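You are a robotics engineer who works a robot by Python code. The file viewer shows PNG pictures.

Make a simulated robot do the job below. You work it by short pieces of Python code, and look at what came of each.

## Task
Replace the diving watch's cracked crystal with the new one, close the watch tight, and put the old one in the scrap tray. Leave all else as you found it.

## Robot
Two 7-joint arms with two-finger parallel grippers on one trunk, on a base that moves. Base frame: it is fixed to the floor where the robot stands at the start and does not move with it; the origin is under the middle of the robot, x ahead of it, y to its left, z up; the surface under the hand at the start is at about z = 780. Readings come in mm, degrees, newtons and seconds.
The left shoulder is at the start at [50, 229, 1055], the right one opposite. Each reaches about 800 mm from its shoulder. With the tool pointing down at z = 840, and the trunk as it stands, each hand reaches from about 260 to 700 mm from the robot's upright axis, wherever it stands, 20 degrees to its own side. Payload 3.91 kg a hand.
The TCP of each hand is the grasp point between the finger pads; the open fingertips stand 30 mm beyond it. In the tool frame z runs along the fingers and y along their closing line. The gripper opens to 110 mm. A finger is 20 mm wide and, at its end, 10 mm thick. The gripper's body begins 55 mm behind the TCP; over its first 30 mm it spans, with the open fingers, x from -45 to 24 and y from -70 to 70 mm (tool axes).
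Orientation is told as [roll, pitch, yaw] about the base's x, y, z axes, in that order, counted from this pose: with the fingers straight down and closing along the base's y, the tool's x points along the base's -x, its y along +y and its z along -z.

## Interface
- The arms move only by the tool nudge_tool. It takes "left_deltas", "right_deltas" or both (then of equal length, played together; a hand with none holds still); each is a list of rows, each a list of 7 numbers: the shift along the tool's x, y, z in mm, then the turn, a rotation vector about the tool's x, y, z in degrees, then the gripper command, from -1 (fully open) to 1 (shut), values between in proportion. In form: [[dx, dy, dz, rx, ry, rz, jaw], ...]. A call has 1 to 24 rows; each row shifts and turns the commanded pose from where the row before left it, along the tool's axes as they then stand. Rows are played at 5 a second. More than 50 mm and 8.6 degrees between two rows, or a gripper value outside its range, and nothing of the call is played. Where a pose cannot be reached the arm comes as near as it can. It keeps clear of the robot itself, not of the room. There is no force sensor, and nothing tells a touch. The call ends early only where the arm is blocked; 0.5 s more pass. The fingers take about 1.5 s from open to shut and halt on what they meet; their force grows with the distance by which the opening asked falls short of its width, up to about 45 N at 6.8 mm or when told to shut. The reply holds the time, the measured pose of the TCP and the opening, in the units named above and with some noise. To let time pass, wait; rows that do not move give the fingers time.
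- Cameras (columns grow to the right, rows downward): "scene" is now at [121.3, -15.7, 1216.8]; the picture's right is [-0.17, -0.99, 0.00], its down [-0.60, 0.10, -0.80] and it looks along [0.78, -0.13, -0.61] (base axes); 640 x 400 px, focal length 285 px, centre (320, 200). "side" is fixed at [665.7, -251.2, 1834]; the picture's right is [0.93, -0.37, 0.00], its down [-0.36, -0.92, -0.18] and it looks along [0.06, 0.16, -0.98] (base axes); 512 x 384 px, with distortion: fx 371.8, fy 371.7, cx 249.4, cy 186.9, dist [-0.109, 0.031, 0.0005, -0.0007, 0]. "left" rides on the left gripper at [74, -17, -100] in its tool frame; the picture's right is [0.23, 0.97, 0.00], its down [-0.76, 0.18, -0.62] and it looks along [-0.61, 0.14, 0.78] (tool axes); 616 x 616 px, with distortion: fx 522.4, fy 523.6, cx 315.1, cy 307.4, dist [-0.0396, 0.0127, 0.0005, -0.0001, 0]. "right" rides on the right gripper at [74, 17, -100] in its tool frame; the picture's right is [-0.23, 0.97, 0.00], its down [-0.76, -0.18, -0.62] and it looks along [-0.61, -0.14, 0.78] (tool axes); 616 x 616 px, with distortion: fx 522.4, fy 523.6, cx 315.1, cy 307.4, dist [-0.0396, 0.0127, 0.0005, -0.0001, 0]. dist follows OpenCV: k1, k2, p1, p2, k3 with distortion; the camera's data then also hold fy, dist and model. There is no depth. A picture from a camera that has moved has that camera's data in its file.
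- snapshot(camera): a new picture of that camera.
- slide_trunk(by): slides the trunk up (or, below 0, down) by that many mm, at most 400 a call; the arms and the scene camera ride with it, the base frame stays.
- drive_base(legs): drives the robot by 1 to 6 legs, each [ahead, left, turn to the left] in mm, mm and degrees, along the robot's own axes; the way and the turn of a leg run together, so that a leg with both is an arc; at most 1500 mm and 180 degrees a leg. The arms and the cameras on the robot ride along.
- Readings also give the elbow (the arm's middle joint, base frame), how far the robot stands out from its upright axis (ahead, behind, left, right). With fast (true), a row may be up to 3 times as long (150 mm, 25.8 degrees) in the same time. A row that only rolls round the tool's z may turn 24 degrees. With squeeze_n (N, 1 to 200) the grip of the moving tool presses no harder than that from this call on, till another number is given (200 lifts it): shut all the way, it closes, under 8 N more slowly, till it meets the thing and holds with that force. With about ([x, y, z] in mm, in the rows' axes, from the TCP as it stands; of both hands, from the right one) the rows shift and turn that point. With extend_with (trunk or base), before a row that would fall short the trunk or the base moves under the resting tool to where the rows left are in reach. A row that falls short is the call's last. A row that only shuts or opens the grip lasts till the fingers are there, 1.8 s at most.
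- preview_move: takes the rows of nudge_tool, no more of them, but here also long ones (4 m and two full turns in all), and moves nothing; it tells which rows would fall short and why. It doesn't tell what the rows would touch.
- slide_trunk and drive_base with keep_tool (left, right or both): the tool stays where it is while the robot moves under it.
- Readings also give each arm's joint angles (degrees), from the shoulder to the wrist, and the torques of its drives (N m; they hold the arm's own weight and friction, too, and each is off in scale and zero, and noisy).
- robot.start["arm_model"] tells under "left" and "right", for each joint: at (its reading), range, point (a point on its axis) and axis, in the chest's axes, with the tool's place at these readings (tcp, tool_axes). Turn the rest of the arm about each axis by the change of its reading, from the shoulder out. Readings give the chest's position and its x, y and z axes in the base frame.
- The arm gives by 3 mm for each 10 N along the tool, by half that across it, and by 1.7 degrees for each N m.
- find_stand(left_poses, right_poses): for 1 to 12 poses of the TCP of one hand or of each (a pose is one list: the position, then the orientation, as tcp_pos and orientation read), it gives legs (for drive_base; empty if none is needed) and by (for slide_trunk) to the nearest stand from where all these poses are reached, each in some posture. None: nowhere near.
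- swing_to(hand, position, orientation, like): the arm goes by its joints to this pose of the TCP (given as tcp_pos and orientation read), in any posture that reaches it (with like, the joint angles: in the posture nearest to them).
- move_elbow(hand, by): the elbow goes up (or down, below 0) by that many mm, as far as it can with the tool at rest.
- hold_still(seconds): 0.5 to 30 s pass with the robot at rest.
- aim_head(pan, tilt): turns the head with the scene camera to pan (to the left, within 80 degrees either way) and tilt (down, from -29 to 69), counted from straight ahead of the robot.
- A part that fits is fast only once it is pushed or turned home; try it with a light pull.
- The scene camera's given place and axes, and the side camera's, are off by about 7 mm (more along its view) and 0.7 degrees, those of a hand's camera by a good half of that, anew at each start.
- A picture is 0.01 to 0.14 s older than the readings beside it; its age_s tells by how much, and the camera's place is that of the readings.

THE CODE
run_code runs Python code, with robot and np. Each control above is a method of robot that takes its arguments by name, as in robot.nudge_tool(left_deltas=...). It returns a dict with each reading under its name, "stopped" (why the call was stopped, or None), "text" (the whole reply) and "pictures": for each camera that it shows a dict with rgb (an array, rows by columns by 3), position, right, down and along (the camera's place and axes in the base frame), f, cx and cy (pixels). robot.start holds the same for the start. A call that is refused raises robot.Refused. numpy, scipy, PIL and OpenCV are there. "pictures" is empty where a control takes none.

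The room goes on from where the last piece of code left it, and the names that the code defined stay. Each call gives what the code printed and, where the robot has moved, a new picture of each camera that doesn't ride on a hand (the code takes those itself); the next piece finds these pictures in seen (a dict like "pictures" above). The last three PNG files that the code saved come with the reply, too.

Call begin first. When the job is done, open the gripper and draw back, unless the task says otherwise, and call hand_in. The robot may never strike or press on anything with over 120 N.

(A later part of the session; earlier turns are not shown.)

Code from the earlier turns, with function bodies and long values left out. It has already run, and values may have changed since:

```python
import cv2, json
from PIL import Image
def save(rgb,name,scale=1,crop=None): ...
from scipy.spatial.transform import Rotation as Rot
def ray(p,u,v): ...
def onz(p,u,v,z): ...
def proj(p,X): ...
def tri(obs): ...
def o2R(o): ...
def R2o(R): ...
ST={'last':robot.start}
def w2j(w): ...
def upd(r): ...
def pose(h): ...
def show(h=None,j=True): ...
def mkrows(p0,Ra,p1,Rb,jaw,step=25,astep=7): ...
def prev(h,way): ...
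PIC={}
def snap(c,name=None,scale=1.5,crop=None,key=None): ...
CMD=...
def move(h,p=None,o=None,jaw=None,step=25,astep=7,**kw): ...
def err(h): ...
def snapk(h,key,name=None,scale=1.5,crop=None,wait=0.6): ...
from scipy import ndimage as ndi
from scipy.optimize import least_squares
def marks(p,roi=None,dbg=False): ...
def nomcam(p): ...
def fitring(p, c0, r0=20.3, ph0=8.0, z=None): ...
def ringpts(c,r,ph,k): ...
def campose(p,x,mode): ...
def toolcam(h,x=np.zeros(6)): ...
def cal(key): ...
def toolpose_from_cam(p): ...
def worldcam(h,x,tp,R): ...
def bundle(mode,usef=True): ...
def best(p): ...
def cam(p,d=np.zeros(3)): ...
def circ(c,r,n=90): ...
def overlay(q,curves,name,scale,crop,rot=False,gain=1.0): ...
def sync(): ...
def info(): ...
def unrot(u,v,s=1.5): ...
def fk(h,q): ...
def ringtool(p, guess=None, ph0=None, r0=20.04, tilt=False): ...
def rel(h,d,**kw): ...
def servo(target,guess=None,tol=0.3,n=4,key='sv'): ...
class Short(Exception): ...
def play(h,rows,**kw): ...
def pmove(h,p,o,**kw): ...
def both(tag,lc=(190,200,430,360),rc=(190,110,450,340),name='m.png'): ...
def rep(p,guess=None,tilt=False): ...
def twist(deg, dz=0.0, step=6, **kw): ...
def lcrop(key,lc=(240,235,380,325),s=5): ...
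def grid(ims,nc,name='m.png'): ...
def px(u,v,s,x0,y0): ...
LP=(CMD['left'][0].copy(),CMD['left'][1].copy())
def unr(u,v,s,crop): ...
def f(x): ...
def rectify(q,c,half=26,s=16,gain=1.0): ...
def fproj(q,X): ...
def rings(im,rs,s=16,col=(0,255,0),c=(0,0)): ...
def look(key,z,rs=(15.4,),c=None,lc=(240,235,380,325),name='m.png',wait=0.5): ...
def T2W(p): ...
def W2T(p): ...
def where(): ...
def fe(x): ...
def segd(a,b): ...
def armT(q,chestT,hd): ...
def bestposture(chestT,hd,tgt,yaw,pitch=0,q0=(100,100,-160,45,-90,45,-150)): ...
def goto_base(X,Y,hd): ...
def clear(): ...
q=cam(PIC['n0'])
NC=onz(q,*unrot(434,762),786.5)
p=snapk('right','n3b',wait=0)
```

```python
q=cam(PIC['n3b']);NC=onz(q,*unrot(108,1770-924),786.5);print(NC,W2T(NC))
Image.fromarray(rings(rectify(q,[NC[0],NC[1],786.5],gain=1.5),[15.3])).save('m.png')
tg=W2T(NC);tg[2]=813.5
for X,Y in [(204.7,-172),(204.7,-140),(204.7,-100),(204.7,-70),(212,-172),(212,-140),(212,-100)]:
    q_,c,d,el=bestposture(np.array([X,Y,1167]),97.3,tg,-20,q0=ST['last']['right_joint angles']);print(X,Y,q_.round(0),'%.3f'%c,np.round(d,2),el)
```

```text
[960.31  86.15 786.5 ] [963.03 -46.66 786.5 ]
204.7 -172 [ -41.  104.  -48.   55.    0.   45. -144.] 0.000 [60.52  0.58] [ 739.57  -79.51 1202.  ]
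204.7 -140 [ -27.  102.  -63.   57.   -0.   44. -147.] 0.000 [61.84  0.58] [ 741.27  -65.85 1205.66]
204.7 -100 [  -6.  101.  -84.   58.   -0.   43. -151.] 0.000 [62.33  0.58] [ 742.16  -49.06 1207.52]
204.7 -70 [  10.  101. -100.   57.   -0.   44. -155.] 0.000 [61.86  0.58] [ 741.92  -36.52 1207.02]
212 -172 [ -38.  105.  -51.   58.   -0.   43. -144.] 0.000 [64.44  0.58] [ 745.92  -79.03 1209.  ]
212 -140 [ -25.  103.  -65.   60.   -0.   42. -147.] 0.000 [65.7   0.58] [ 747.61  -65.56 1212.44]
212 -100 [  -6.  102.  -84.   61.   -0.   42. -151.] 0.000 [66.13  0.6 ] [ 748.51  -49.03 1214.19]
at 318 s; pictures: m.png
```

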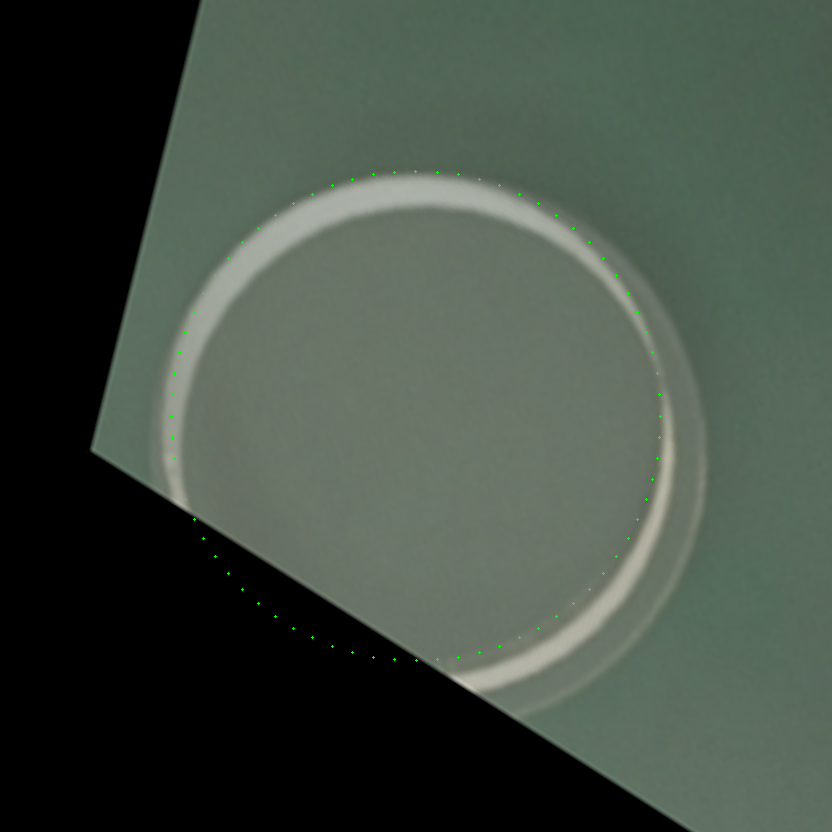

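```python
pmove('right',CMD['right'][0]+[0,0,35],None,step=12);clear()
pmove('right',[NC[0]-0.5,NC[1],875],None,step=12);clear()
r=upd(robot.move_elbow(hand='right',by=30));clear();err('right')
snapk('right','n4')
pmove('right',[NC[0]-0.5,NC[1],850],None,step=10);clear();snapk('right','n5')
grid([rings(rectify(cam(PIC[k]),[NC[0],NC[1],787],gain=1.5),[15.3]) for k in ('n4','n5')],2)
```

```text
tcpT [ 954.79 -118.35  875.6 ] [0.0, -0.4, -19.8] elbowT [ 729.09 -129.23 1264.28] chest [ 204.72 -171.87 1166.7 ] clear [102.88   0.73] q [1.4, 112.0, -88.4, 67.5, -4.4, 44.2, -149.2]
tcpT [962.14 -45.78 875.3 ] [-0.1, -0.4, -19.8] elbowT [ 732.56 -103.86 1251.23] chest [ 204.73 -171.77 1167.1 ] clear [100.8   0.7] q [-10.7, 109.7, -68.2, 62.6, -13.8, 47.6, -136.2]
tcpT [962.01 -45.96 875.5 ] [-0.1, -0.4, -19.8] elbowT [ 732.55 -104.29 1251.26] chest [ 204.71 -171.97 1167.1 ] clear [100.51   0.7 ] q [-10.6, 109.7, -68.3, 62.7, -13.7, 47.5, -136.3]
right cmd [959.81  86.15 875.  ] [  0.   0. -20.] meas-cmd [-0.61  0.55  0.5 ] [-0.23 -0.34  0.2 ]
tcpT [961.96 -45.65 850.8 ] [-0.1, -0.4, -19.8] elbowT [ 737.44 -105.66 1231.85] chest [ 204.71 -171.97 1167.1 ] clear [84.91  0.65] q [-11.9, 106.0, -66.0, 60.3, -15.9, 46.5, -135.4]
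at 324 s; pictures: scene, side, m.png
```

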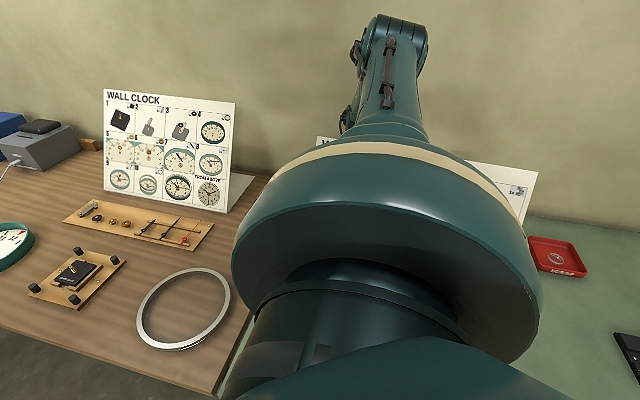

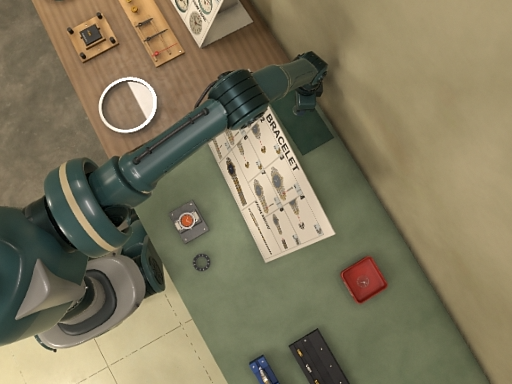

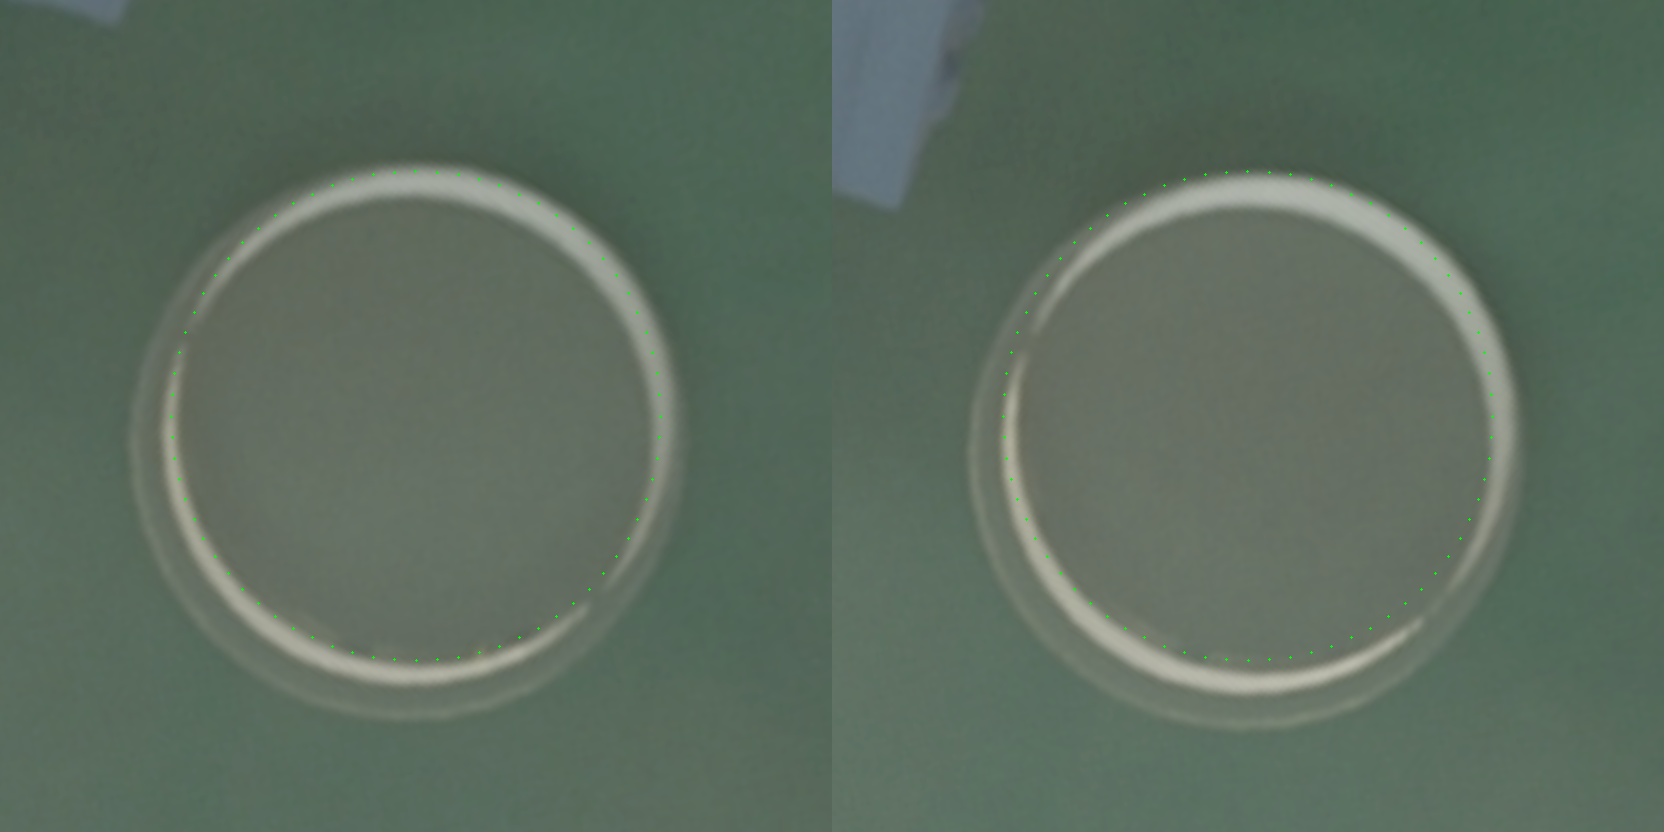

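```python
def gray(q): return q['rgb'].astype(np.float32)@np.array([0.1,0.4,0.5],np.float32)
def samp(g,uv): return ndi.map_coordinates(g,[uv[...,1],uv[...,0]],order=3,mode='nearest')
def rimpts(q,c,r_=15.4,h=3.4,span=50,win=1.1):
    # edge points of the frosted rim: (pixel, which circle 0 top / 1 bottom)
    g=gray(q);d=np.array(c[:2])-q['position'][:2];a0=np.arctan2(d[1],d[0]);out=[]
    t=np.linspace(-win,win,45)
    for far in (1,0):
        for da in np.radians(np.linspace(-span,span,21)):
            a=a0+da+(0 if far else np.pi);e=np.array([np.cos(a),np.sin(a),0])
            for bot in (0,1):
                Pw=np.array(c)-[0,0,h*bot]+(r_+t)[:,None]*e
                uv=fproj(q,Pw);pr=ndi.gaussian_filter1d(samp(g,uv),1.5,mode='nearest');gr=np.gradient(pr)
                sg=-1 if far!=bot else 1
                j=np.argmax(sg*gr)
                if 1<j<43 and sg*gr[j]>0.5:
                    y0,y1,y2=sg*gr[j-1:j+2];dj=0.5*(y0-y2)/(y0-2*y1+y2)
                    out.append((*(uv[j]+dj*(uv[j+1]-uv[j-1])/2),bot))
    return np.array(out)
def rimres(q,pts,c,r_,h):
    K=np.array([[q['f'],0,q['cx']],[0,q['fy'],q['cy']],[0,0,1.]])
    xy=cv2.undistortPoints(pts[:,None,:2].copy(),K,np.array(q['dist']))[:,0]
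    D=xy[:,:1]*q['right']+xy[:,1:]*q['down']+q['along'];z=c[2]-h*pts[:,2]
    X=q['position']+D*((z-q['position'][2])/D[:,2])[:,None]
    return np.hypot(X[:,0]-c[0],X[:,1]-c[1])-r_
def rimfit(q,c,r_=None,h=None,fixz=False,n=3):
    x=np.r_[c,15.4 if r_ is None else r_,3.4 if h is None else h].astype(float)
    free=[0,1]+([] if fixz else [2])+([3] if r_ is None else [])+([4] if h is None else [])
    for it in range(n):
        pts=rimpts(q,x[:3],x[3],x[4],win=1.3 if it==0 else 0.7)
        def f(y):
            z=x.copy();z[free]=y;return rimres(q,pts,z[:3],z[3],z[4])
        s=least_squares(f,x[free],loss='cauchy',f_scale=0.08);x[free]=s.x
    return x,len(pts),float(np.median(np.abs(s.fun)))
for k in ('k0','k1','k2','k3','k4','k5'):
    print(k,rimfit(cam(PIC[k]),[542,-104.9,825.1],fixz=True))
for k,c in (('n0',[963.9,10.5]),('n1',[964.9,10.3]),('n2',[963.7,9.8]),('n4',[960.2,86]),('n5',[959.8,85.6])):
    print(k,rimfit(cam(PIC[k]),c+[787.],fixz=True))
print('mat',tri([(cam(PIC['n0']),*unrot(440,564)),(cam(PIC['n2']),*unrot(449,445)),(cam(PIC['n3']),*unrot(448,399)),(cam(PIC['p3']),*unrot(1338-924,1561-924))]))
print('mat',tri([(cam(PIC['n0']),*unrot(671,791)),(cam(PIC['n2']),*unrot(753,709)),(cam(PIC['n3']),*unrot(780,676)),(cam(PIC['p3']),*unrot(1441-924,1723-924))]))
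```

```text
k0 (array([ 541.8 , -104.73,  825.1 ,   15.35,    3.47]), 84, 0.05192436978735504)
k1 (array([ 542.28, -104.87,  825.1 ,   15.53,    3.58]), 72, 0.02954663231845167)
k2 (array([ 542.62, -105.51,  825.1 ,   15.45,    3.59]), 69, 0.033114253900631496)
k3 (array([ 542.14, -104.94,  825.1 ,   15.47,    3.62]), 83, 0.03213138641143409)
k4 (array([ 542.27, -105.26,  825.1 ,   15.5 ,    3.6 ]), 84, 0.025709476963656996)
k5 (array([ 542.16, -104.4 ,  825.1 ,   15.5 ,    3.61]), 84, 0.02765827962104961)
n0 (array([964.1 ,  10.65, 787.  ,  15.57,   4.21]), 84, 0.03206518333057051)
n1 (array([965.08,  10.1 , 787.  ,  15.64,   3.97]), 84, 0.025725870148069596)
n2 (array([963.83,   9.32, 787.  ,  15.6 ,   3.81]), 84, 0.03039466401683555)
n4 (array([960.17,  85.68, 787.  ,  15.58,   3.89]), 84, 0.02788180692430231)
n5 (array([959.7 ,  85.18, 787.  ,  15.58,   3.82]), 84, 0.030051237409711717)
mat (array([1023.03,  -30.29,  783.6 ]), [0.9, 0.4, 0.5, 1.6])
mat (array([916.28, -47.24, 780.98]), [0.9, 0.7, 0.0, 0.8])
at 324 s; pictures: none, as the robot has not moved
```

```python
NC=np.array([959.5,85.6,787.9])
def cfit(key,g):
    p=snapk('right',key);q=cam(p);tp,R=best(p)
    x,n,m=rimfit(q,g,r_=15.5,h=3.6,fixz=True);x2,n2,m2=rimfit(q,x[:3],r_=15.5,h=3.6)
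    print('tcp',tp,'c',x[:3],'off',x[:3]-tp,'| free z',x2[:3],'off',x2[:3]-tp,n2,'%.3f'%m2,'w',p['w'],ST['last']['right_joint torques'])
    return x[:3],x2[:3],tp,n2,m2
for z in (835,824):
    pmove('right',CMD['right'][0]*[1,1,0]+[0,0,z],None,step=6);clear()
    c1,c2,tp,n,m=cfit('n6',NC)
    assert n>60 and m<0.08
    e=(c1-tp)[:2];assert np.abs(e).max()<4
    CMDe=e
rel('right',[e[0],e[1],-3],step=2);clear();cfit('n7',NC)
q=cam(PIC['n7']);tp=best(PIC['n7'])[0]
Image.fromarray(rings(rectify(q,[tp[0],tp[1],787.9],gain=1.5),[15.5])).save('m.png')
```

```text
tcpT [963.03 -45.9  836.3 ] [-0.1, -0.4, -19.8] elbowT [ 740.13 -107.37 1218.21] chest [ 204.71 -171.97 1167.1 ] clear [75.12  0.62] q [-12.6, 103.4, -64.4, 58.3, -17.5, 46.1, -134.7]
tcp [960.08  87.45 835.26] c [959.55  85.42 787.9 ] off [ -0.53  -2.03 -47.36] | free z [959.48  85.47 788.07] off [ -0.59  -1.98 -47.19] 84 0.036 w 43.5 [2.7, 20.55, 0.99, -5.02, -0.02, -0.16, 0.04]
tcpT [962.03 -45.86 824.9 ] [-0.1, -0.4, -19.8] elbowT [ 741.39 -108.77 1209.81] chest [ 204.61 -171.95 1167.1 ] clear [67.96  0.6 ] q [-12.9, 101.8, -63.7, 57.4, -18.5, 45.6, -134.5]
tcp [959.89  86.09 824.69] c [959.58  85.28 787.9 ] off [ -0.3   -0.81 -36.79] | free z [959.6   85.27 787.86] off [ -0.29  -0.82 -36.83] 84 0.035 w 43.5 [2.11, 20.46, 0.37, -4.13, -0.01, -0.19, 0.11]
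tcpT [962.37 -47.02 821.8 ] [0.0, -0.3, -19.8] elbowT [ 741.95 -109.37 1206.66] chest [ 204.71 -171.97 1167.1 ] clear [65.59  0.6 ] q [-13.0, 101.2, -63.5, 57.0, -18.7, 45.5, -134.5]
tcp [959.16  85.53 821.4 ] c [958.69  85.47 787.9 ] off [ -0.47  -0.06 -33.5 ] | free z [958.62  85.51 788.05] off [ -0.54  -0.02 -33.35] 84 0.038 w 43.5 [1.97, 20.02, 0.5, -4.49, -0.06, -0.11, 0.05]
at 328 s; pictures: scene, side, m.png
```

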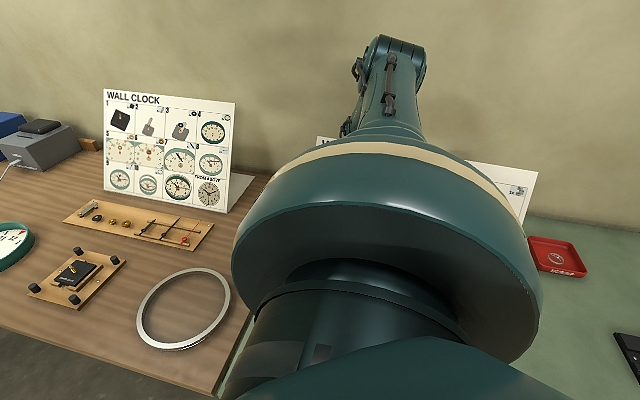

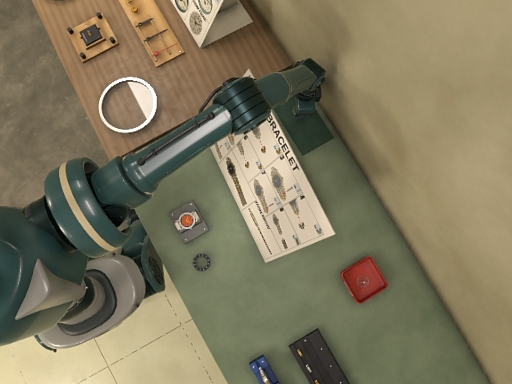

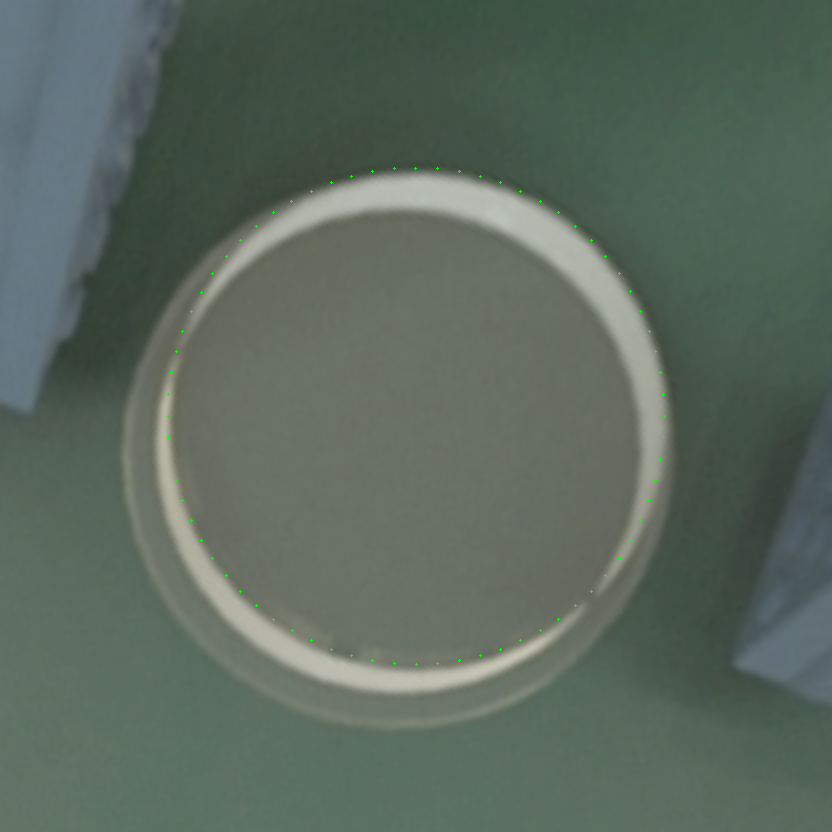

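```python
def inhand(p,g=(0,0,27.)):
    q=cam(p);tp,R=best(p);x,n,m=rimfit(q,tp+R@np.array(g),r_=15.5,h=3.6);return R.T@(x[:3]-tp),n,m
print('old in hand',[inhand(PIC[k]) for k in('k6','tr1','tr2')])
Rc=Rot.from_rotvec(np.radians([0.15,0.3,0])).as_matrix()@CMD['right'][1]
move('right',CMD['right'][0]+[-0.4,0,-4],Rc,step=2);clear();c1,c2,tp,n,m=cfit('n8',NC)
e=c2-tp-[0,0,-27.3];print(e);assert np.abs(e).max()<4
rel('right',e,step=1);clear();c1,c2,tp,n,m=cfit('n9',NC)
q=cam(PIC['n9']);Image.fromarray(rings(rectify(q,[tp[0],tp[1],tp[2]-27.3],gain=1.5),[15.5])).save('m.png')
```

```text
old in hand [(array([ 0.47,  0.03, 27.04]), 84, 0.03908102330092422), (array([ 0.42, -0.06, 27.14]), 84, 0.02417903855387138), (array([ 0.49, -0.05, 27.01]), 84, 0.034846240876976964)]
tcpT [961.31 -46.67 818.9 ] [0.0, 0.4, -19.8] elbowT [ 742.34 -110.21 1203.09] chest [ 204.62 -171.86 1167.1 ] clear [63.55  0.58] q [-12.7, 100.5, -63.4, 56.3, -18.6, 46.1, -134.9]
tcp [958.67  85.1  818.  ] c [959.73  84.71 787.9 ] off [  1.06  -0.39 -30.1 ] | free z [959.51  84.85 788.39] off [  0.84  -0.25 -29.61] 84 0.033 w 43.5 [1.93, 20.9, 1.59, -4.48, -0.11, -0.13, 0.05]
[ 0.84 -0.25 -2.31]
tcpT [962.22 -45.89 815.5 ] [0.0, 0.4, -19.8] elbowT [ 742.98 -111.1  1198.37] chest [ 204.71 -171.97 1167.1 ] clear [61.42  0.57] q [-12.9, 99.6, -62.7, 55.2, -19.4, 46.5, -134.7]
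tcp [959.87  87.02 815.33] c [959.71  86.08 787.9 ] off [ -0.15  -0.94 -27.43] | free z [959.39  86.28 788.59] off [ -0.47  -0.73 -26.74] 84 0.034 w 43.5 [2.14, 21.03, 0.5, -4.21, 0.04, -0.18, 0.1]
at 331 s; pictures: scene, side, m.png
```

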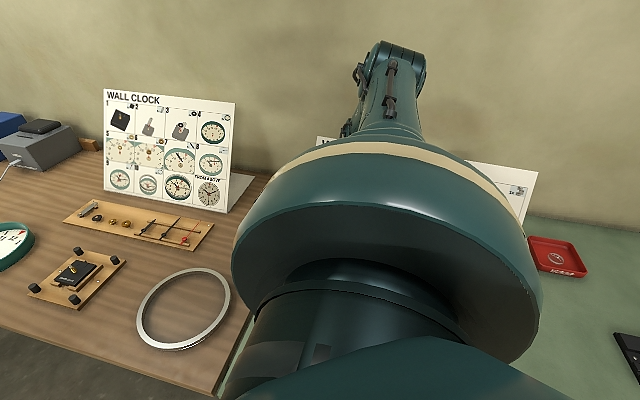

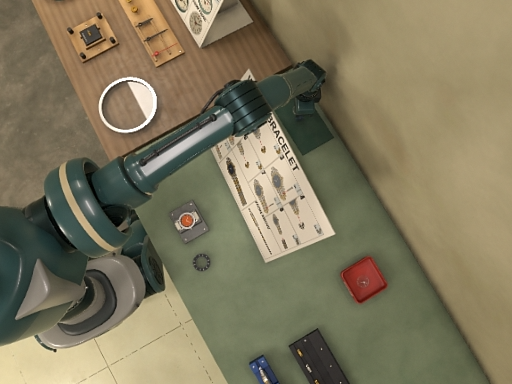

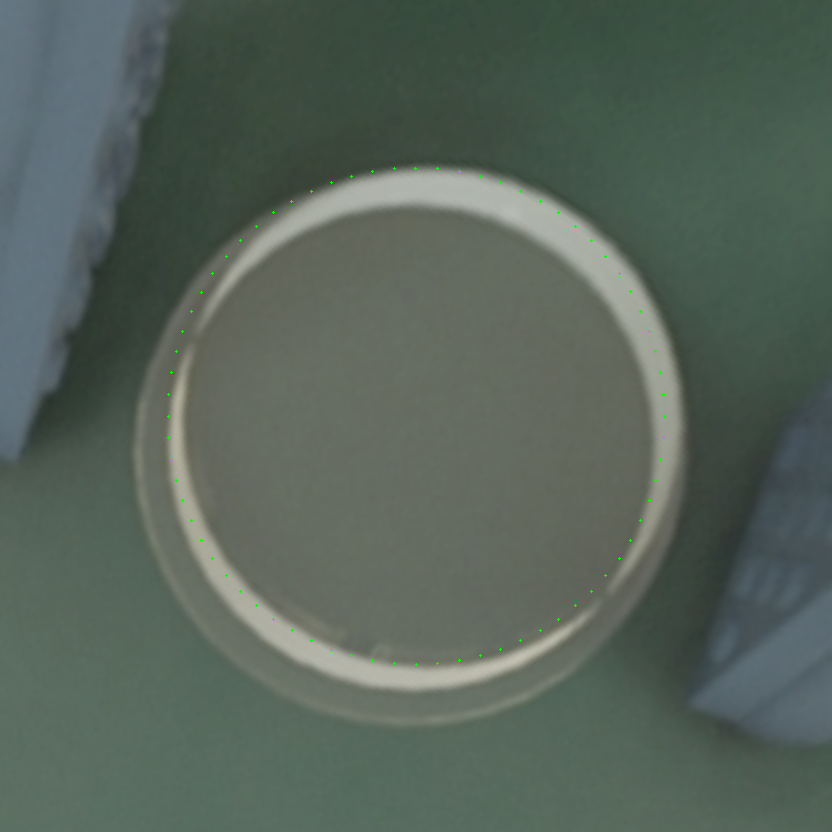

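```python
Rc=Rot.from_rotvec(np.radians([0,-0.15,0])).as_matrix()@CMD['right'][1]
move('right',CMD['right'][0]+[-0.2,-0.7,0.6],Rc,step=2);clear();c1,c2,tp,n,m=cfit('n10',NC)
o=c2-tp
if -27.9<o[2]<-26.8 and np.abs(o[:2]).max()<1.2:
    play('right',[[0,0,0,0,0,0,1]],squeeze_n=12);p=snapk('right','n11',wait=1.0);print(p['w'],inhand(p),ST['last']['right_joint torques']);show('right')
    tp=best(p)[0];Image.fromarray(rings(rectify(cam(p),[tp[0],tp[1],tp[2]-27.3],gain=1.5),[15.5])).save('m.png')
```

```text
tcpT [962.71 -48.18 817.3 ] [0.0, 0.4, -19.8] elbowT [ 742.71 -111.04 1199.95] chest [ 204.61 -171.95 1167.1 ] clear [62.62  0.57] q [-12.7, 99.9, -63.3, 55.4, -18.7, 46.3, -135.2]
tcp [960.58  85.03 816.63] c [960.02  85.39 787.9 ] off [ -0.56   0.36 -28.73] | free z [959.61  85.61 788.85] off [ -0.97   0.58 -27.78] 84 0.032 w 43.5 [1.92, 19.99, 0.52, -4.41, -0.08, -0.17, 0.03]
29.9 (array([ 0.78, -0.  , 27.62]), 84, 0.03339200850955848) [1.46, 19.99, 1.06, -4.49, -0.03, -0.11, 0.03]
right t 335.1 [960.1, 84.5, 817.1] [0.0, 0.4, -19.8] w 29.9 stopped None
   q [-12.7, 99.9, -63.3, 55.4, -18.7, 46.3, -135.1] tau [1.46, 19.99, 1.06, -4.49, -0.03, -0.11, 0.03] elb [749.6, -7.9, 1200.0]
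at 335 s; pictures: scene, side, m.png
```

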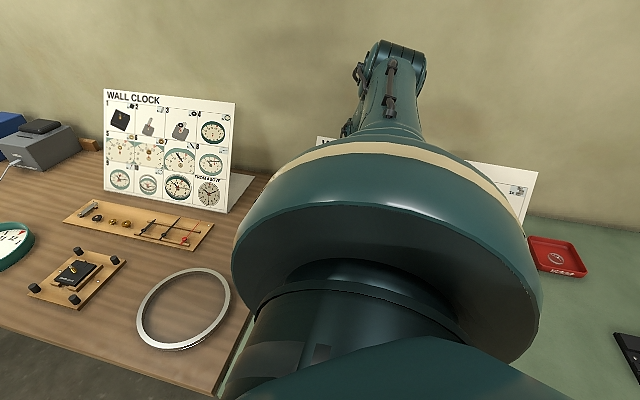

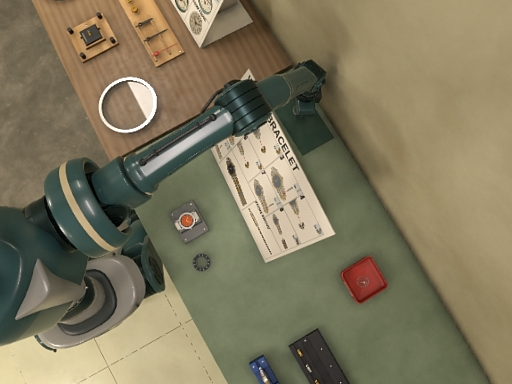

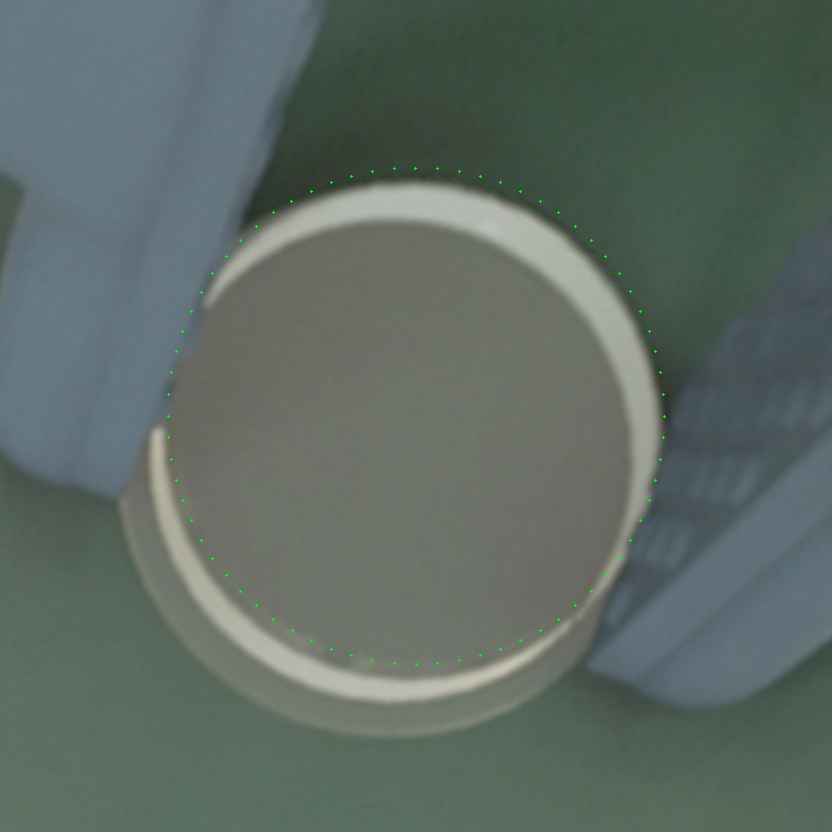

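```python
rel('right',[0,0,10],step=3);p=snapk('right','n12');print(p['w'],inhand(p));clear()
pmove('right',CMD['right'][0]+[0,0,50],None,step=10);p=snapk('right','n13');print(p['w'],inhand(p));clear()
save(p['rgb'][::-1,::-1],'m.png',1.5)
assert abs(p['w']-29.9)<0.6
for z in (940,1000,1060,1110):
    pmove('right',CMD['right'][0]*[1,1,0]+[0,0,z],None,step=15);clear()
p=snapk('right','n14');print(p['w'],inhand(p))
```

```text
29.9 (array([ 0.78,  0.01, 27.62]), 84, 0.03145169495829592)
tcpT [963.59 -47.69 826.9 ] [0.1, 0.3, -19.7] elbowT [ 741.59 -109.73 1209.44] chest [ 204.71 -171.97 1167.1 ] clear [69.29  0.6 ] q [-12.2, 101.7, -64.6, 56.9, -17.4, 46.5, -135.6]
29.9 (array([ 0.75, -0.01, 27.69]), 84, 0.033731579306384596)
tcpT [962.26 -47.1  876.7 ] [0.1, 0.3, -19.7] elbowT [ 732.88 -107.14 1250.72] chest [ 204.71 -171.97 1167.1 ] clear [102.96   0.7 ] q [-9.1, 109.5, -69.7, 62.0, -13.3, 48.6, -137.3]
tcpT [962.56 -47.15 941.5 ] [0.1, 0.3, -19.7] elbowT [ 718.65 -103.76 1295.81] chest [ 206.05 -171.75 1169.6 ] clear [149.22   0.8 ] q [-7.8, 117.9, -72.3, 65.3, -9.5, 53.3, -138.9]
tcpT [ 963.58  -49.21 1000.5 ] [0.1, 0.3, -19.7] elbowT [ 702.71 -107.73 1326.87] chest [ 205.84 -171.82 1169.6 ] clear [194.83   0.83] q [-5.0, 124.2, -73.8, 65.4, -9.6, 59.6, -138.9]
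tcpT [ 963.38  -48.47 1060.3 ] [0.1, 0.3, -19.7] elbowT [ 687.39 -107.93 1350.05] chest [ 205.94 -171.84 1169.1 ] clear [242.23   0.8 ] q [-4.3, 129.4, -74.5, 63.0, -8.2, 67.2, -139.8]
tcpT [ 963.7  -46.9 1111.3] [0.1, 0.3, -19.7] elbowT [ 677.56 -110.73 1363.35] chest [ 206.04 -171.85 1169.1 ] clear [282.2    0.73] q [-3.1, 132.4, -73.9, 58.8, -8.9, 74.6, -139.6]
29.9 (array([ 1.01,  0.01, 27.13]), 49, 0.03701493143133128)
at 345 s; pictures: scene, side, m.png
```

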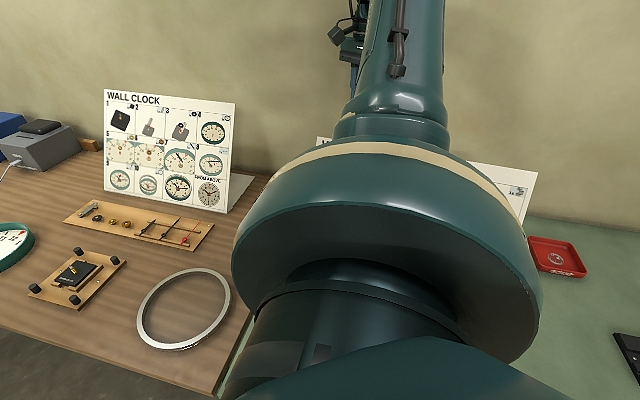

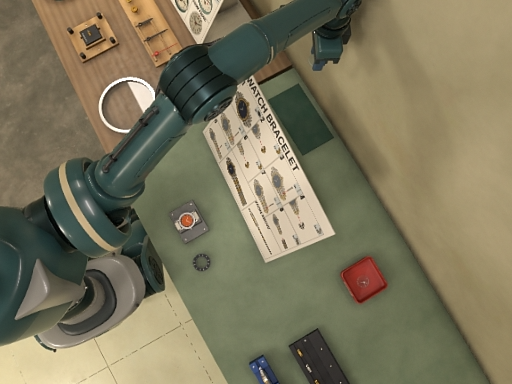

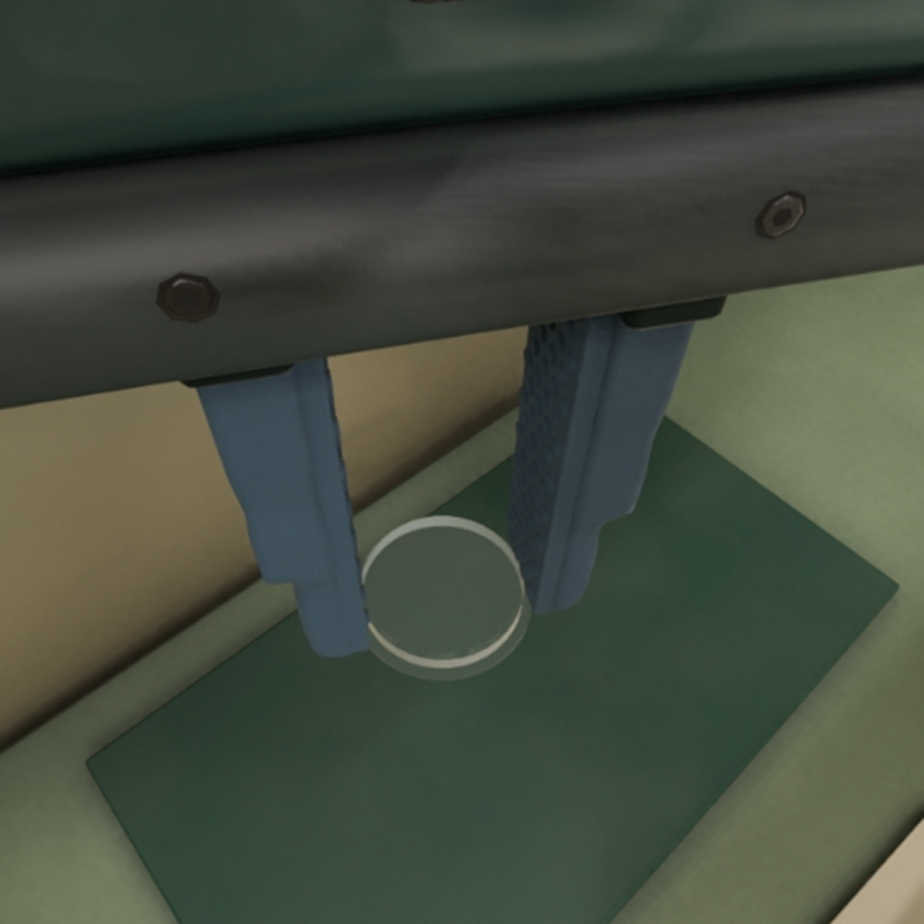

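```python
pmove('right',CMD['right'][0]+[0,0,20],None)
goto_base(0,-172,97.5);clear()
r=upd(robot.move_elbow(hand='right',by=-110));clear();show('right')
```

```text
base T [  -4.33 -171.63] heading 97.1 chest T [  -2.45 -171.19 1169.2 ] chest hd 97.21 [-0.1255, 0.9921, 0.0] stopped None
tcpT [ 756.78  -49.49 1131.1 ] [0.1, 0.3, -19.8] elbowT [ 466.74 -111.58 1366.48] chest [  -2.45 -171.19 1169.2 ] clear [287.57   1.  ] q [-2.8, 133.1, -73.6, 56.4, -9.2, 77.8, -139.6]
tcpT [ 757.01  -49.31 1131.1 ] [0.0, 0.5, -19.9] elbowT [ 511.31 -211.8  1259.14] chest [  -2.5  -172.29 1168.7 ] clear [288.56   0.98] q [48.7, 116.0, -49.3, 56.2, -76.7, 101.3, -115.1]
right t 349.9 [756.6, 55.2, 1131.1] [0.0, 0.5, -19.9] w 29.9 stopped None
   q [48.7, 116.0, -49.3, 56.2, -76.7, 101.3, -115.1] tau [0.3, 14.53, 3.41, -1.29, -0.05, -0.2, 0.04] elb [535.5, -137.9, 1260.2]
at 350 s; pictures: scene, side
```

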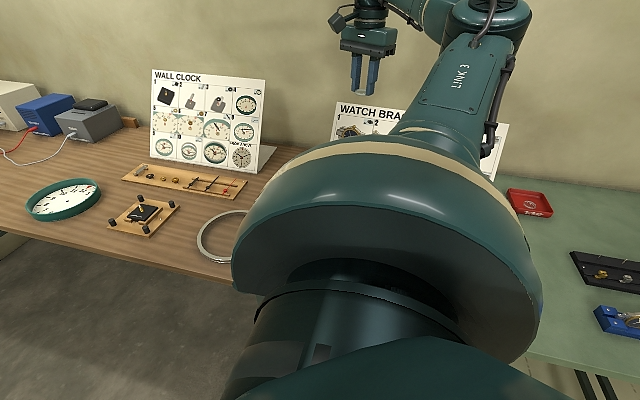

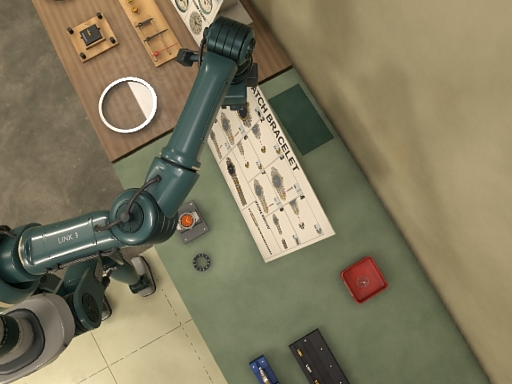

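```python
pmove('right',T2W([560,110,1100]),[0,0,20],step=20);show('right')
pmove('right',T2W([300,260,1070]),[0,0,65],step=20);show('right')
r=upd(robot.move_elbow(hand='right',by=1185-ST['last']['right_elbow'][2]));show('right')
goto_base(0,0,0);show()
upd(robot.aim_head(pan=-8,tilt=38))
p=snapk('right','n15');print(p['w'],inhand(p));save(p['rgb'][::-1,::-1],'m.png',1.5)
```

```text
right t 353.0 [538.0, 185.0, 1098.7] [-0.2, 0.2, 20.2] w 29.9 stopped None
   q [50.5, 108.3, -40.1, 99.8, -76.3, 99.7, -105.2] tau [2.97, 11.38, 4.04, -1.28, -0.07, -0.26, 0.07] elb [543.9, -108.4, 1237.0]
right t 356.7 [261.8, 297.3, 1070.5] [0.0, -0.1, 64.8] w 29.9 stopped None
   q [85.0, 59.4, -66.1, 105.5, -87.2, 109.5, -101.5] tau [7.5, 2.29, 4.31, -0.45, -0.15, -0.18, 0.0] elb [477.5, 112.7, 1160.2]
right t 357.6 [261.9, 297.4, 1070.4] [0.0, -0.1, 64.8] w 29.9 stopped None
   q [90.1, 60.8, -74.3, 106.0, -85.6, 105.1, -101.8] tau [8.13, 1.41, 4.31, -0.2, -0.08, -0.08, 0.05] elb [482.6, 107.9, 1178.1]
base T [0.09 1.4 ] heading 1.1 chest T [   1.64    0.18 1174.4 ] chest hd 1.15 [0.9998, 0.0201, 0.0] stopped None
left t 363.0 [396.7, 179.0, 1092.4] [-0.2, 0.1, 1.1] w 110.0 stopped None
   q [98.6, 45.6, -79.7, 112.8, -77.7, 102.6, -110.9] tau [12.47, 0.21, 4.93, -0.4, -0.1, 0.14, 0.06] elb [270.2, 442.4, 1212.7]
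right t 363.0 [442.5, -288.3, 1070.1] [0.0, 0.0, -31.2] w 29.9 stopped None
   q [90.0, 60.8, -74.2, 105.8, -85.6, 105.1, -102.0] tau [8.23, 0.76, 4.55, -0.81, 0.01, -0.12, 0.07] elb [228.9, -483.7, 1180.2]
29.9 (array([ 1.03, -0.  , 27.3 ]), 51, 0.06454771544464499)
at 365 s; pictures: scene, side, m.png
```

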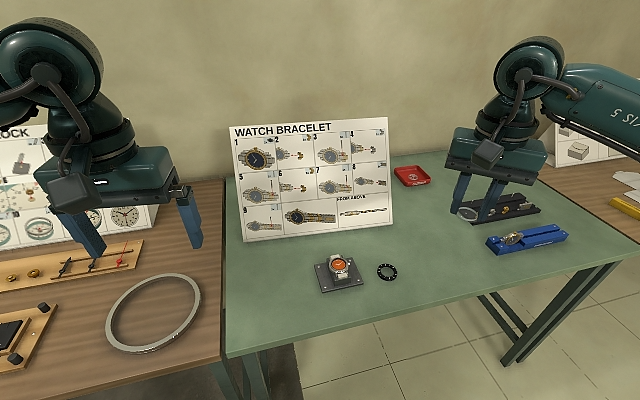

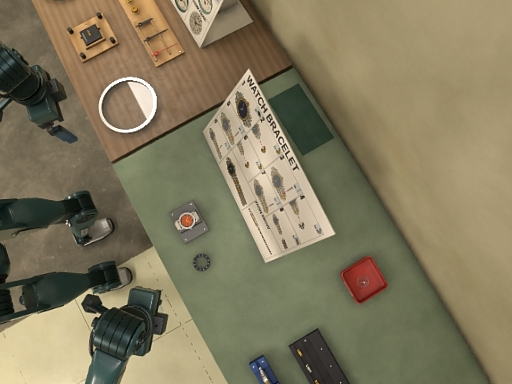

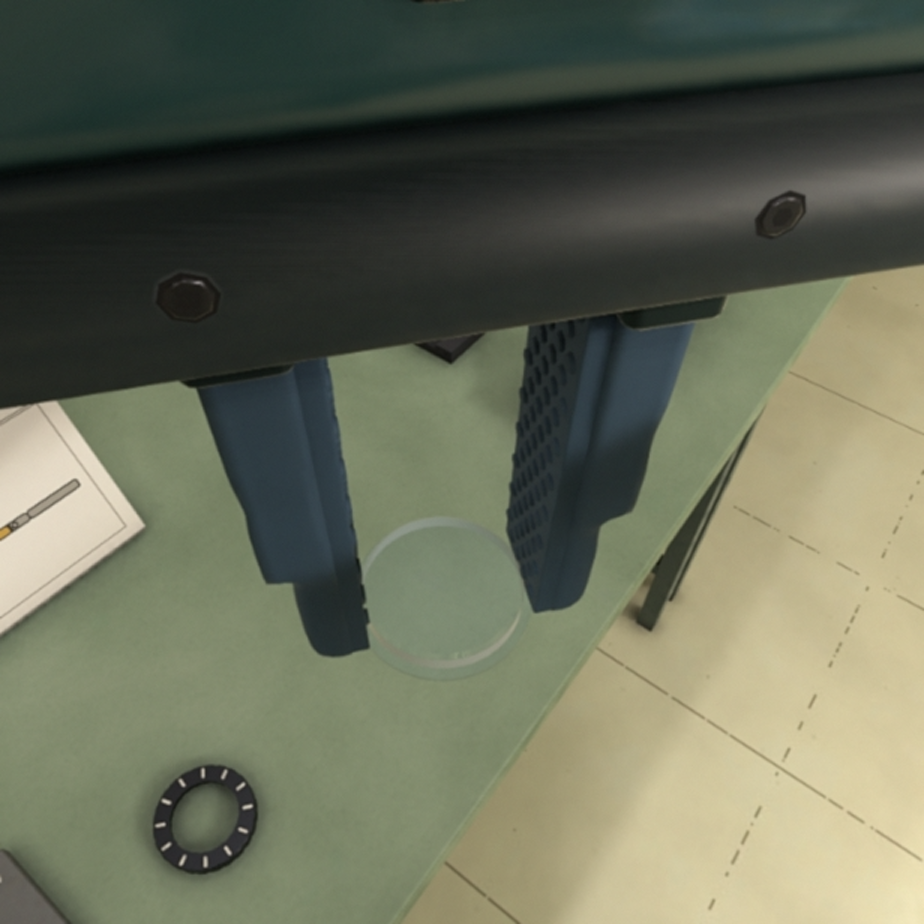

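```python
r=upd(robot.slide_trunk(by=1060-ST['last']['chest position'][2]));sync()
pmove('right',[530,-180,930],[0,0,0],step=20);pmove('right',[542,-105,890],[0,0.3,8],step=15)
pmove('left',[420,40,930],[0,-25,-25]);pmove('left',LP[0],LP[1]);show()
def seatpts(q,c,r_=17.6,win=1.2,angs=None):
    g=q['rgb'].astype(np.float32)@np.array([0.2,0.4,0.4],np.float32);t=np.linspace(-win,win,41);out=[]
    for a in np.radians(np.arange(0,360,4) if angs is None else angs):
        e=np.array([np.cos(a),np.sin(a),0]);uv=fproj(q,np.array(c)+(r_+t)[:,None]*e)
        pr=ndi.gaussian_filter1d(samp(g,uv),1.5,mode='nearest');gr=np.gradient(pr);j=np.argmax(gr)
        if 1<j<39 and gr[j]>0.8:
            y0,y1,y2=gr[j-1:j+2];dj=0.5*(y0-y2)/(y0-2*y1+y2);out.append((*(uv[j]+dj*(uv[j+1]-uv[j-1])/2),0))
    return np.array(out)
def seatfit(q,c,r_=None,fixz=True,angs=None):
    x=np.r_[c,17.6 if r_ is None else r_].astype(float);free=[0,1]+([] if fixz else [2])+([3] if r_ is None else [])
    for it in range(3):
        pts=seatpts(q,x[:3],x[3],1.5 if it==0 else 0.7,angs)
        def f(y):
            z=x.copy();z[free]=y;return rimres(q,pts,z[:3],z[3],0)
        s=least_squares(f,x[free],loss='cauchy',f_scale=0.06);x[free]=s.x
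    return x,len(pts),float(np.median(np.abs(s.fun)))
p=snapk('right','s0');print(best(p)[0],inhand(p))
for k in ('k0','k1','k2','k4','k5','k6','k7','k8','k9','k10','s0'): print(k,seatfit(cam(PIC[k]),[542,-104.9,821.3]),best(PIC[k])[0])
look('s0',821.3,rs=(17.6,),lc=(240,235,380,360));
```

```text
left t 374.4 [430.6, -32.7, 854.0] [0.0, -41.7, -44.9] w 110.0 stopped None
   q [80.0, 26.3, -92.4, 117.8, -134.3, 60.8, -124.9] tau [13.05, 1.03, 5.61, 1.64, -0.55, -0.19, 0.13] elb [326.6, 357.5, 1008.5]
right t 374.4 [542.4, -105.3, 889.7] [0.0, 0.3, 7.6] w 29.9 stopped None
   q [86.2, 24.3, -80.3, 77.0, -95.0, 97.2, -134.5] tau [11.57, 1.35, 4.31, 0.35, -0.1, -0.14, 0.04] elb [344.9, -333.8, 1046.7]
[ 542.28 -105.17  888.82] (array([ 0.87, -0.01, 27.66]), 83, 0.053892952710457465)
k0 (array([ 541.9 , -104.73,  821.3 ,   17.76]), 78, 0.0433339720709327) [ 542.81 -104.74  864.12]
k1 (array([ 542.3 , -104.8 ,  821.3 ,   17.93]), 85, 0.046598131165797696) [ 542.01 -105.03  864.74]
k2 (array([ 542.64, -105.51,  821.3 ,   17.88]), 84, 0.04165235560902758) [ 542.45 -105.87  864.52]
k4 (array([ 542.26, -105.23,  821.3 ,   17.92]), 74, 0.04473777831170622) [ 543.43 -104.98  855.47]
k5 (array([ 542.16, -104.38,  821.3 ,   17.9 ]), 71, 0.04855746435469399) [ 542.34 -104.22  851.75]
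k6 (array([ 542.22, -104.24,  821.3 ,   17.88]), 48, 0.0353695601780899) [ 542.29 -104.18  852.1 ]
k7 (array([ 541.53, -105.13,  821.3 ,   17.43]), 65, 0.07182396886385689) [ 542.12 -104.71  854.44]
k8 (array([ 541.92, -104.04,  821.3 ,   17.69]), 71, 0.03571200416429576) [ 542.47 -103.73  858.6 ]
k9 (array([ 541.27, -104.4 ,  821.3 ,   17.63]), 77, 0.026844137412911806) [ 541.58 -104.16  865.83]
k10 (array([ 541.35, -104.42,  821.3 ,   17.69]), 88, 0.028121931908810183) [ 542.04 -103.6   888.12]
s0 (array([ 542.56, -105.58,  821.3 ,   17.74]), 88, 0.03357921026949029) [ 542.28 -105.17  888.82]
tcp [ 542.28 -105.16  888.82] w 29.9 tau [11.13, 1.12, 4.11, 0.06, 0.0, -0.08, 0.06]
at 376 s; pictures: scene, side, m.png
```

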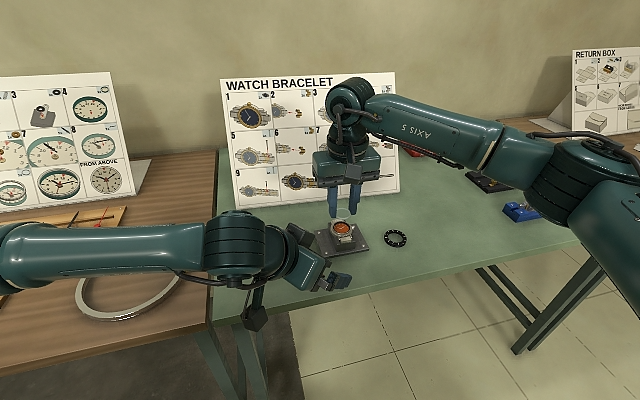

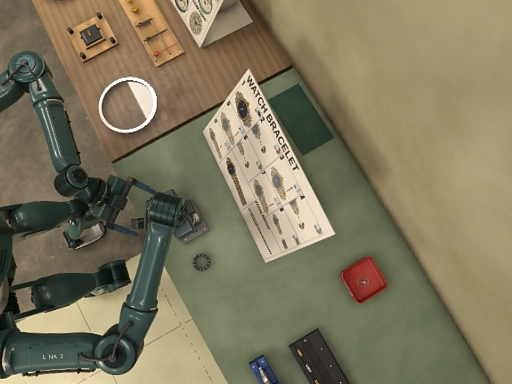

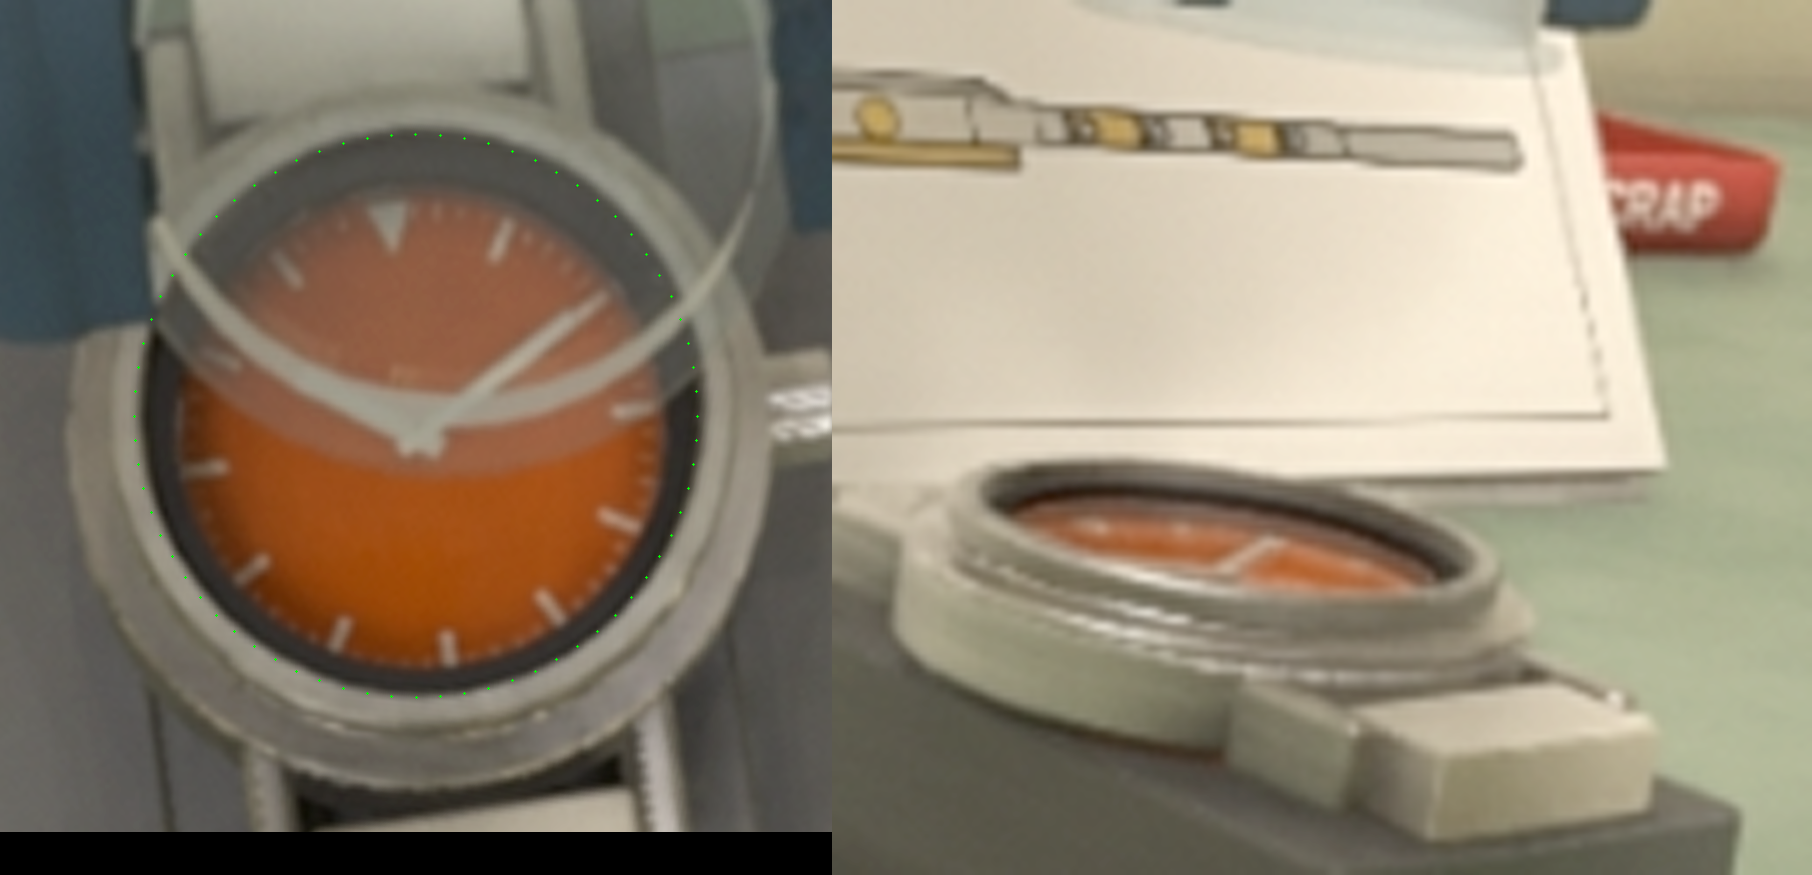

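```python
IH=np.array([0.80,0,27.65])
def seatoff(key,g=(542.2,-105.2,821.3),wait=0.5):
    p=snapk('right',key,wait=wait);q=cam(p);tp,R=best(p);cc=tp+R@IH
    a,n,m=seatfit(q,g,r_=17.72,fixz=True);b,n2,m2=seatfit(q,a[:3],r_=17.72,fixz=False)
    ih=inhand(p,IH)
    print('tcp',tp,R2o(R),'seat-crystal fixz',a[:3]-cc,n,'%.3f'%m,'free',b[:3]-cc,n2,'%.3f'%m2,'inhand',ih[0],ih[1],'tau',ST['last']['right_joint torques'][:3])
    return (a[:3]+2*b[:3])/3-cc
e=seatoff('s1')
rel('right',[e[0],e[1],-18],step=6);e=seatoff('s2')
rel('right',[e[0],e[1],-8],step=3);e=seatoff('s3')
look('s3',821.3,rs=(17.72,),lc=(230,235,370,335),wait=0);
```

```text
tcp [ 542.28 -105.17  888.83] [-0.07  0.21  7.68] seat-crystal fixz [  1.19  -0.24 -39.88] 89 0.047 free [  1.09  -0.24 -39.66] 89 0.035 inhand [ 0.88 -0.02 27.64] 83 tau [11.57, 1.5, 3.81]
tcp [ 543.4  -104.77  870.69] [0.06 0.23 7.72] seat-crystal fixz [  0.26   0.82 -21.75] 80 0.040 free [  0.39   0.81 -22.03] 80 0.027 inhand [ 0.78 -0.03 27.86] 73 tau [11.38, 1.37, 4.43]
tcp [ 543.62 -104.28  863.12] [0.04 0.28 7.76] seat-crystal fixz [ -0.19  -0.32 -14.17] 78 0.022 free [ -0.19  -0.32 -14.17] 79 0.023 inhand [ 0.87 -0.01 27.64] 74 tau [11.18, 1.29, 4.85]
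tcp [ 543.62 -104.28  863.12] w 29.9 tau [11.18, 1.29, 4.85, 0.55, -0.05, -0.23, 0.06]
at 379 s; pictures: scene, side, m.png
```

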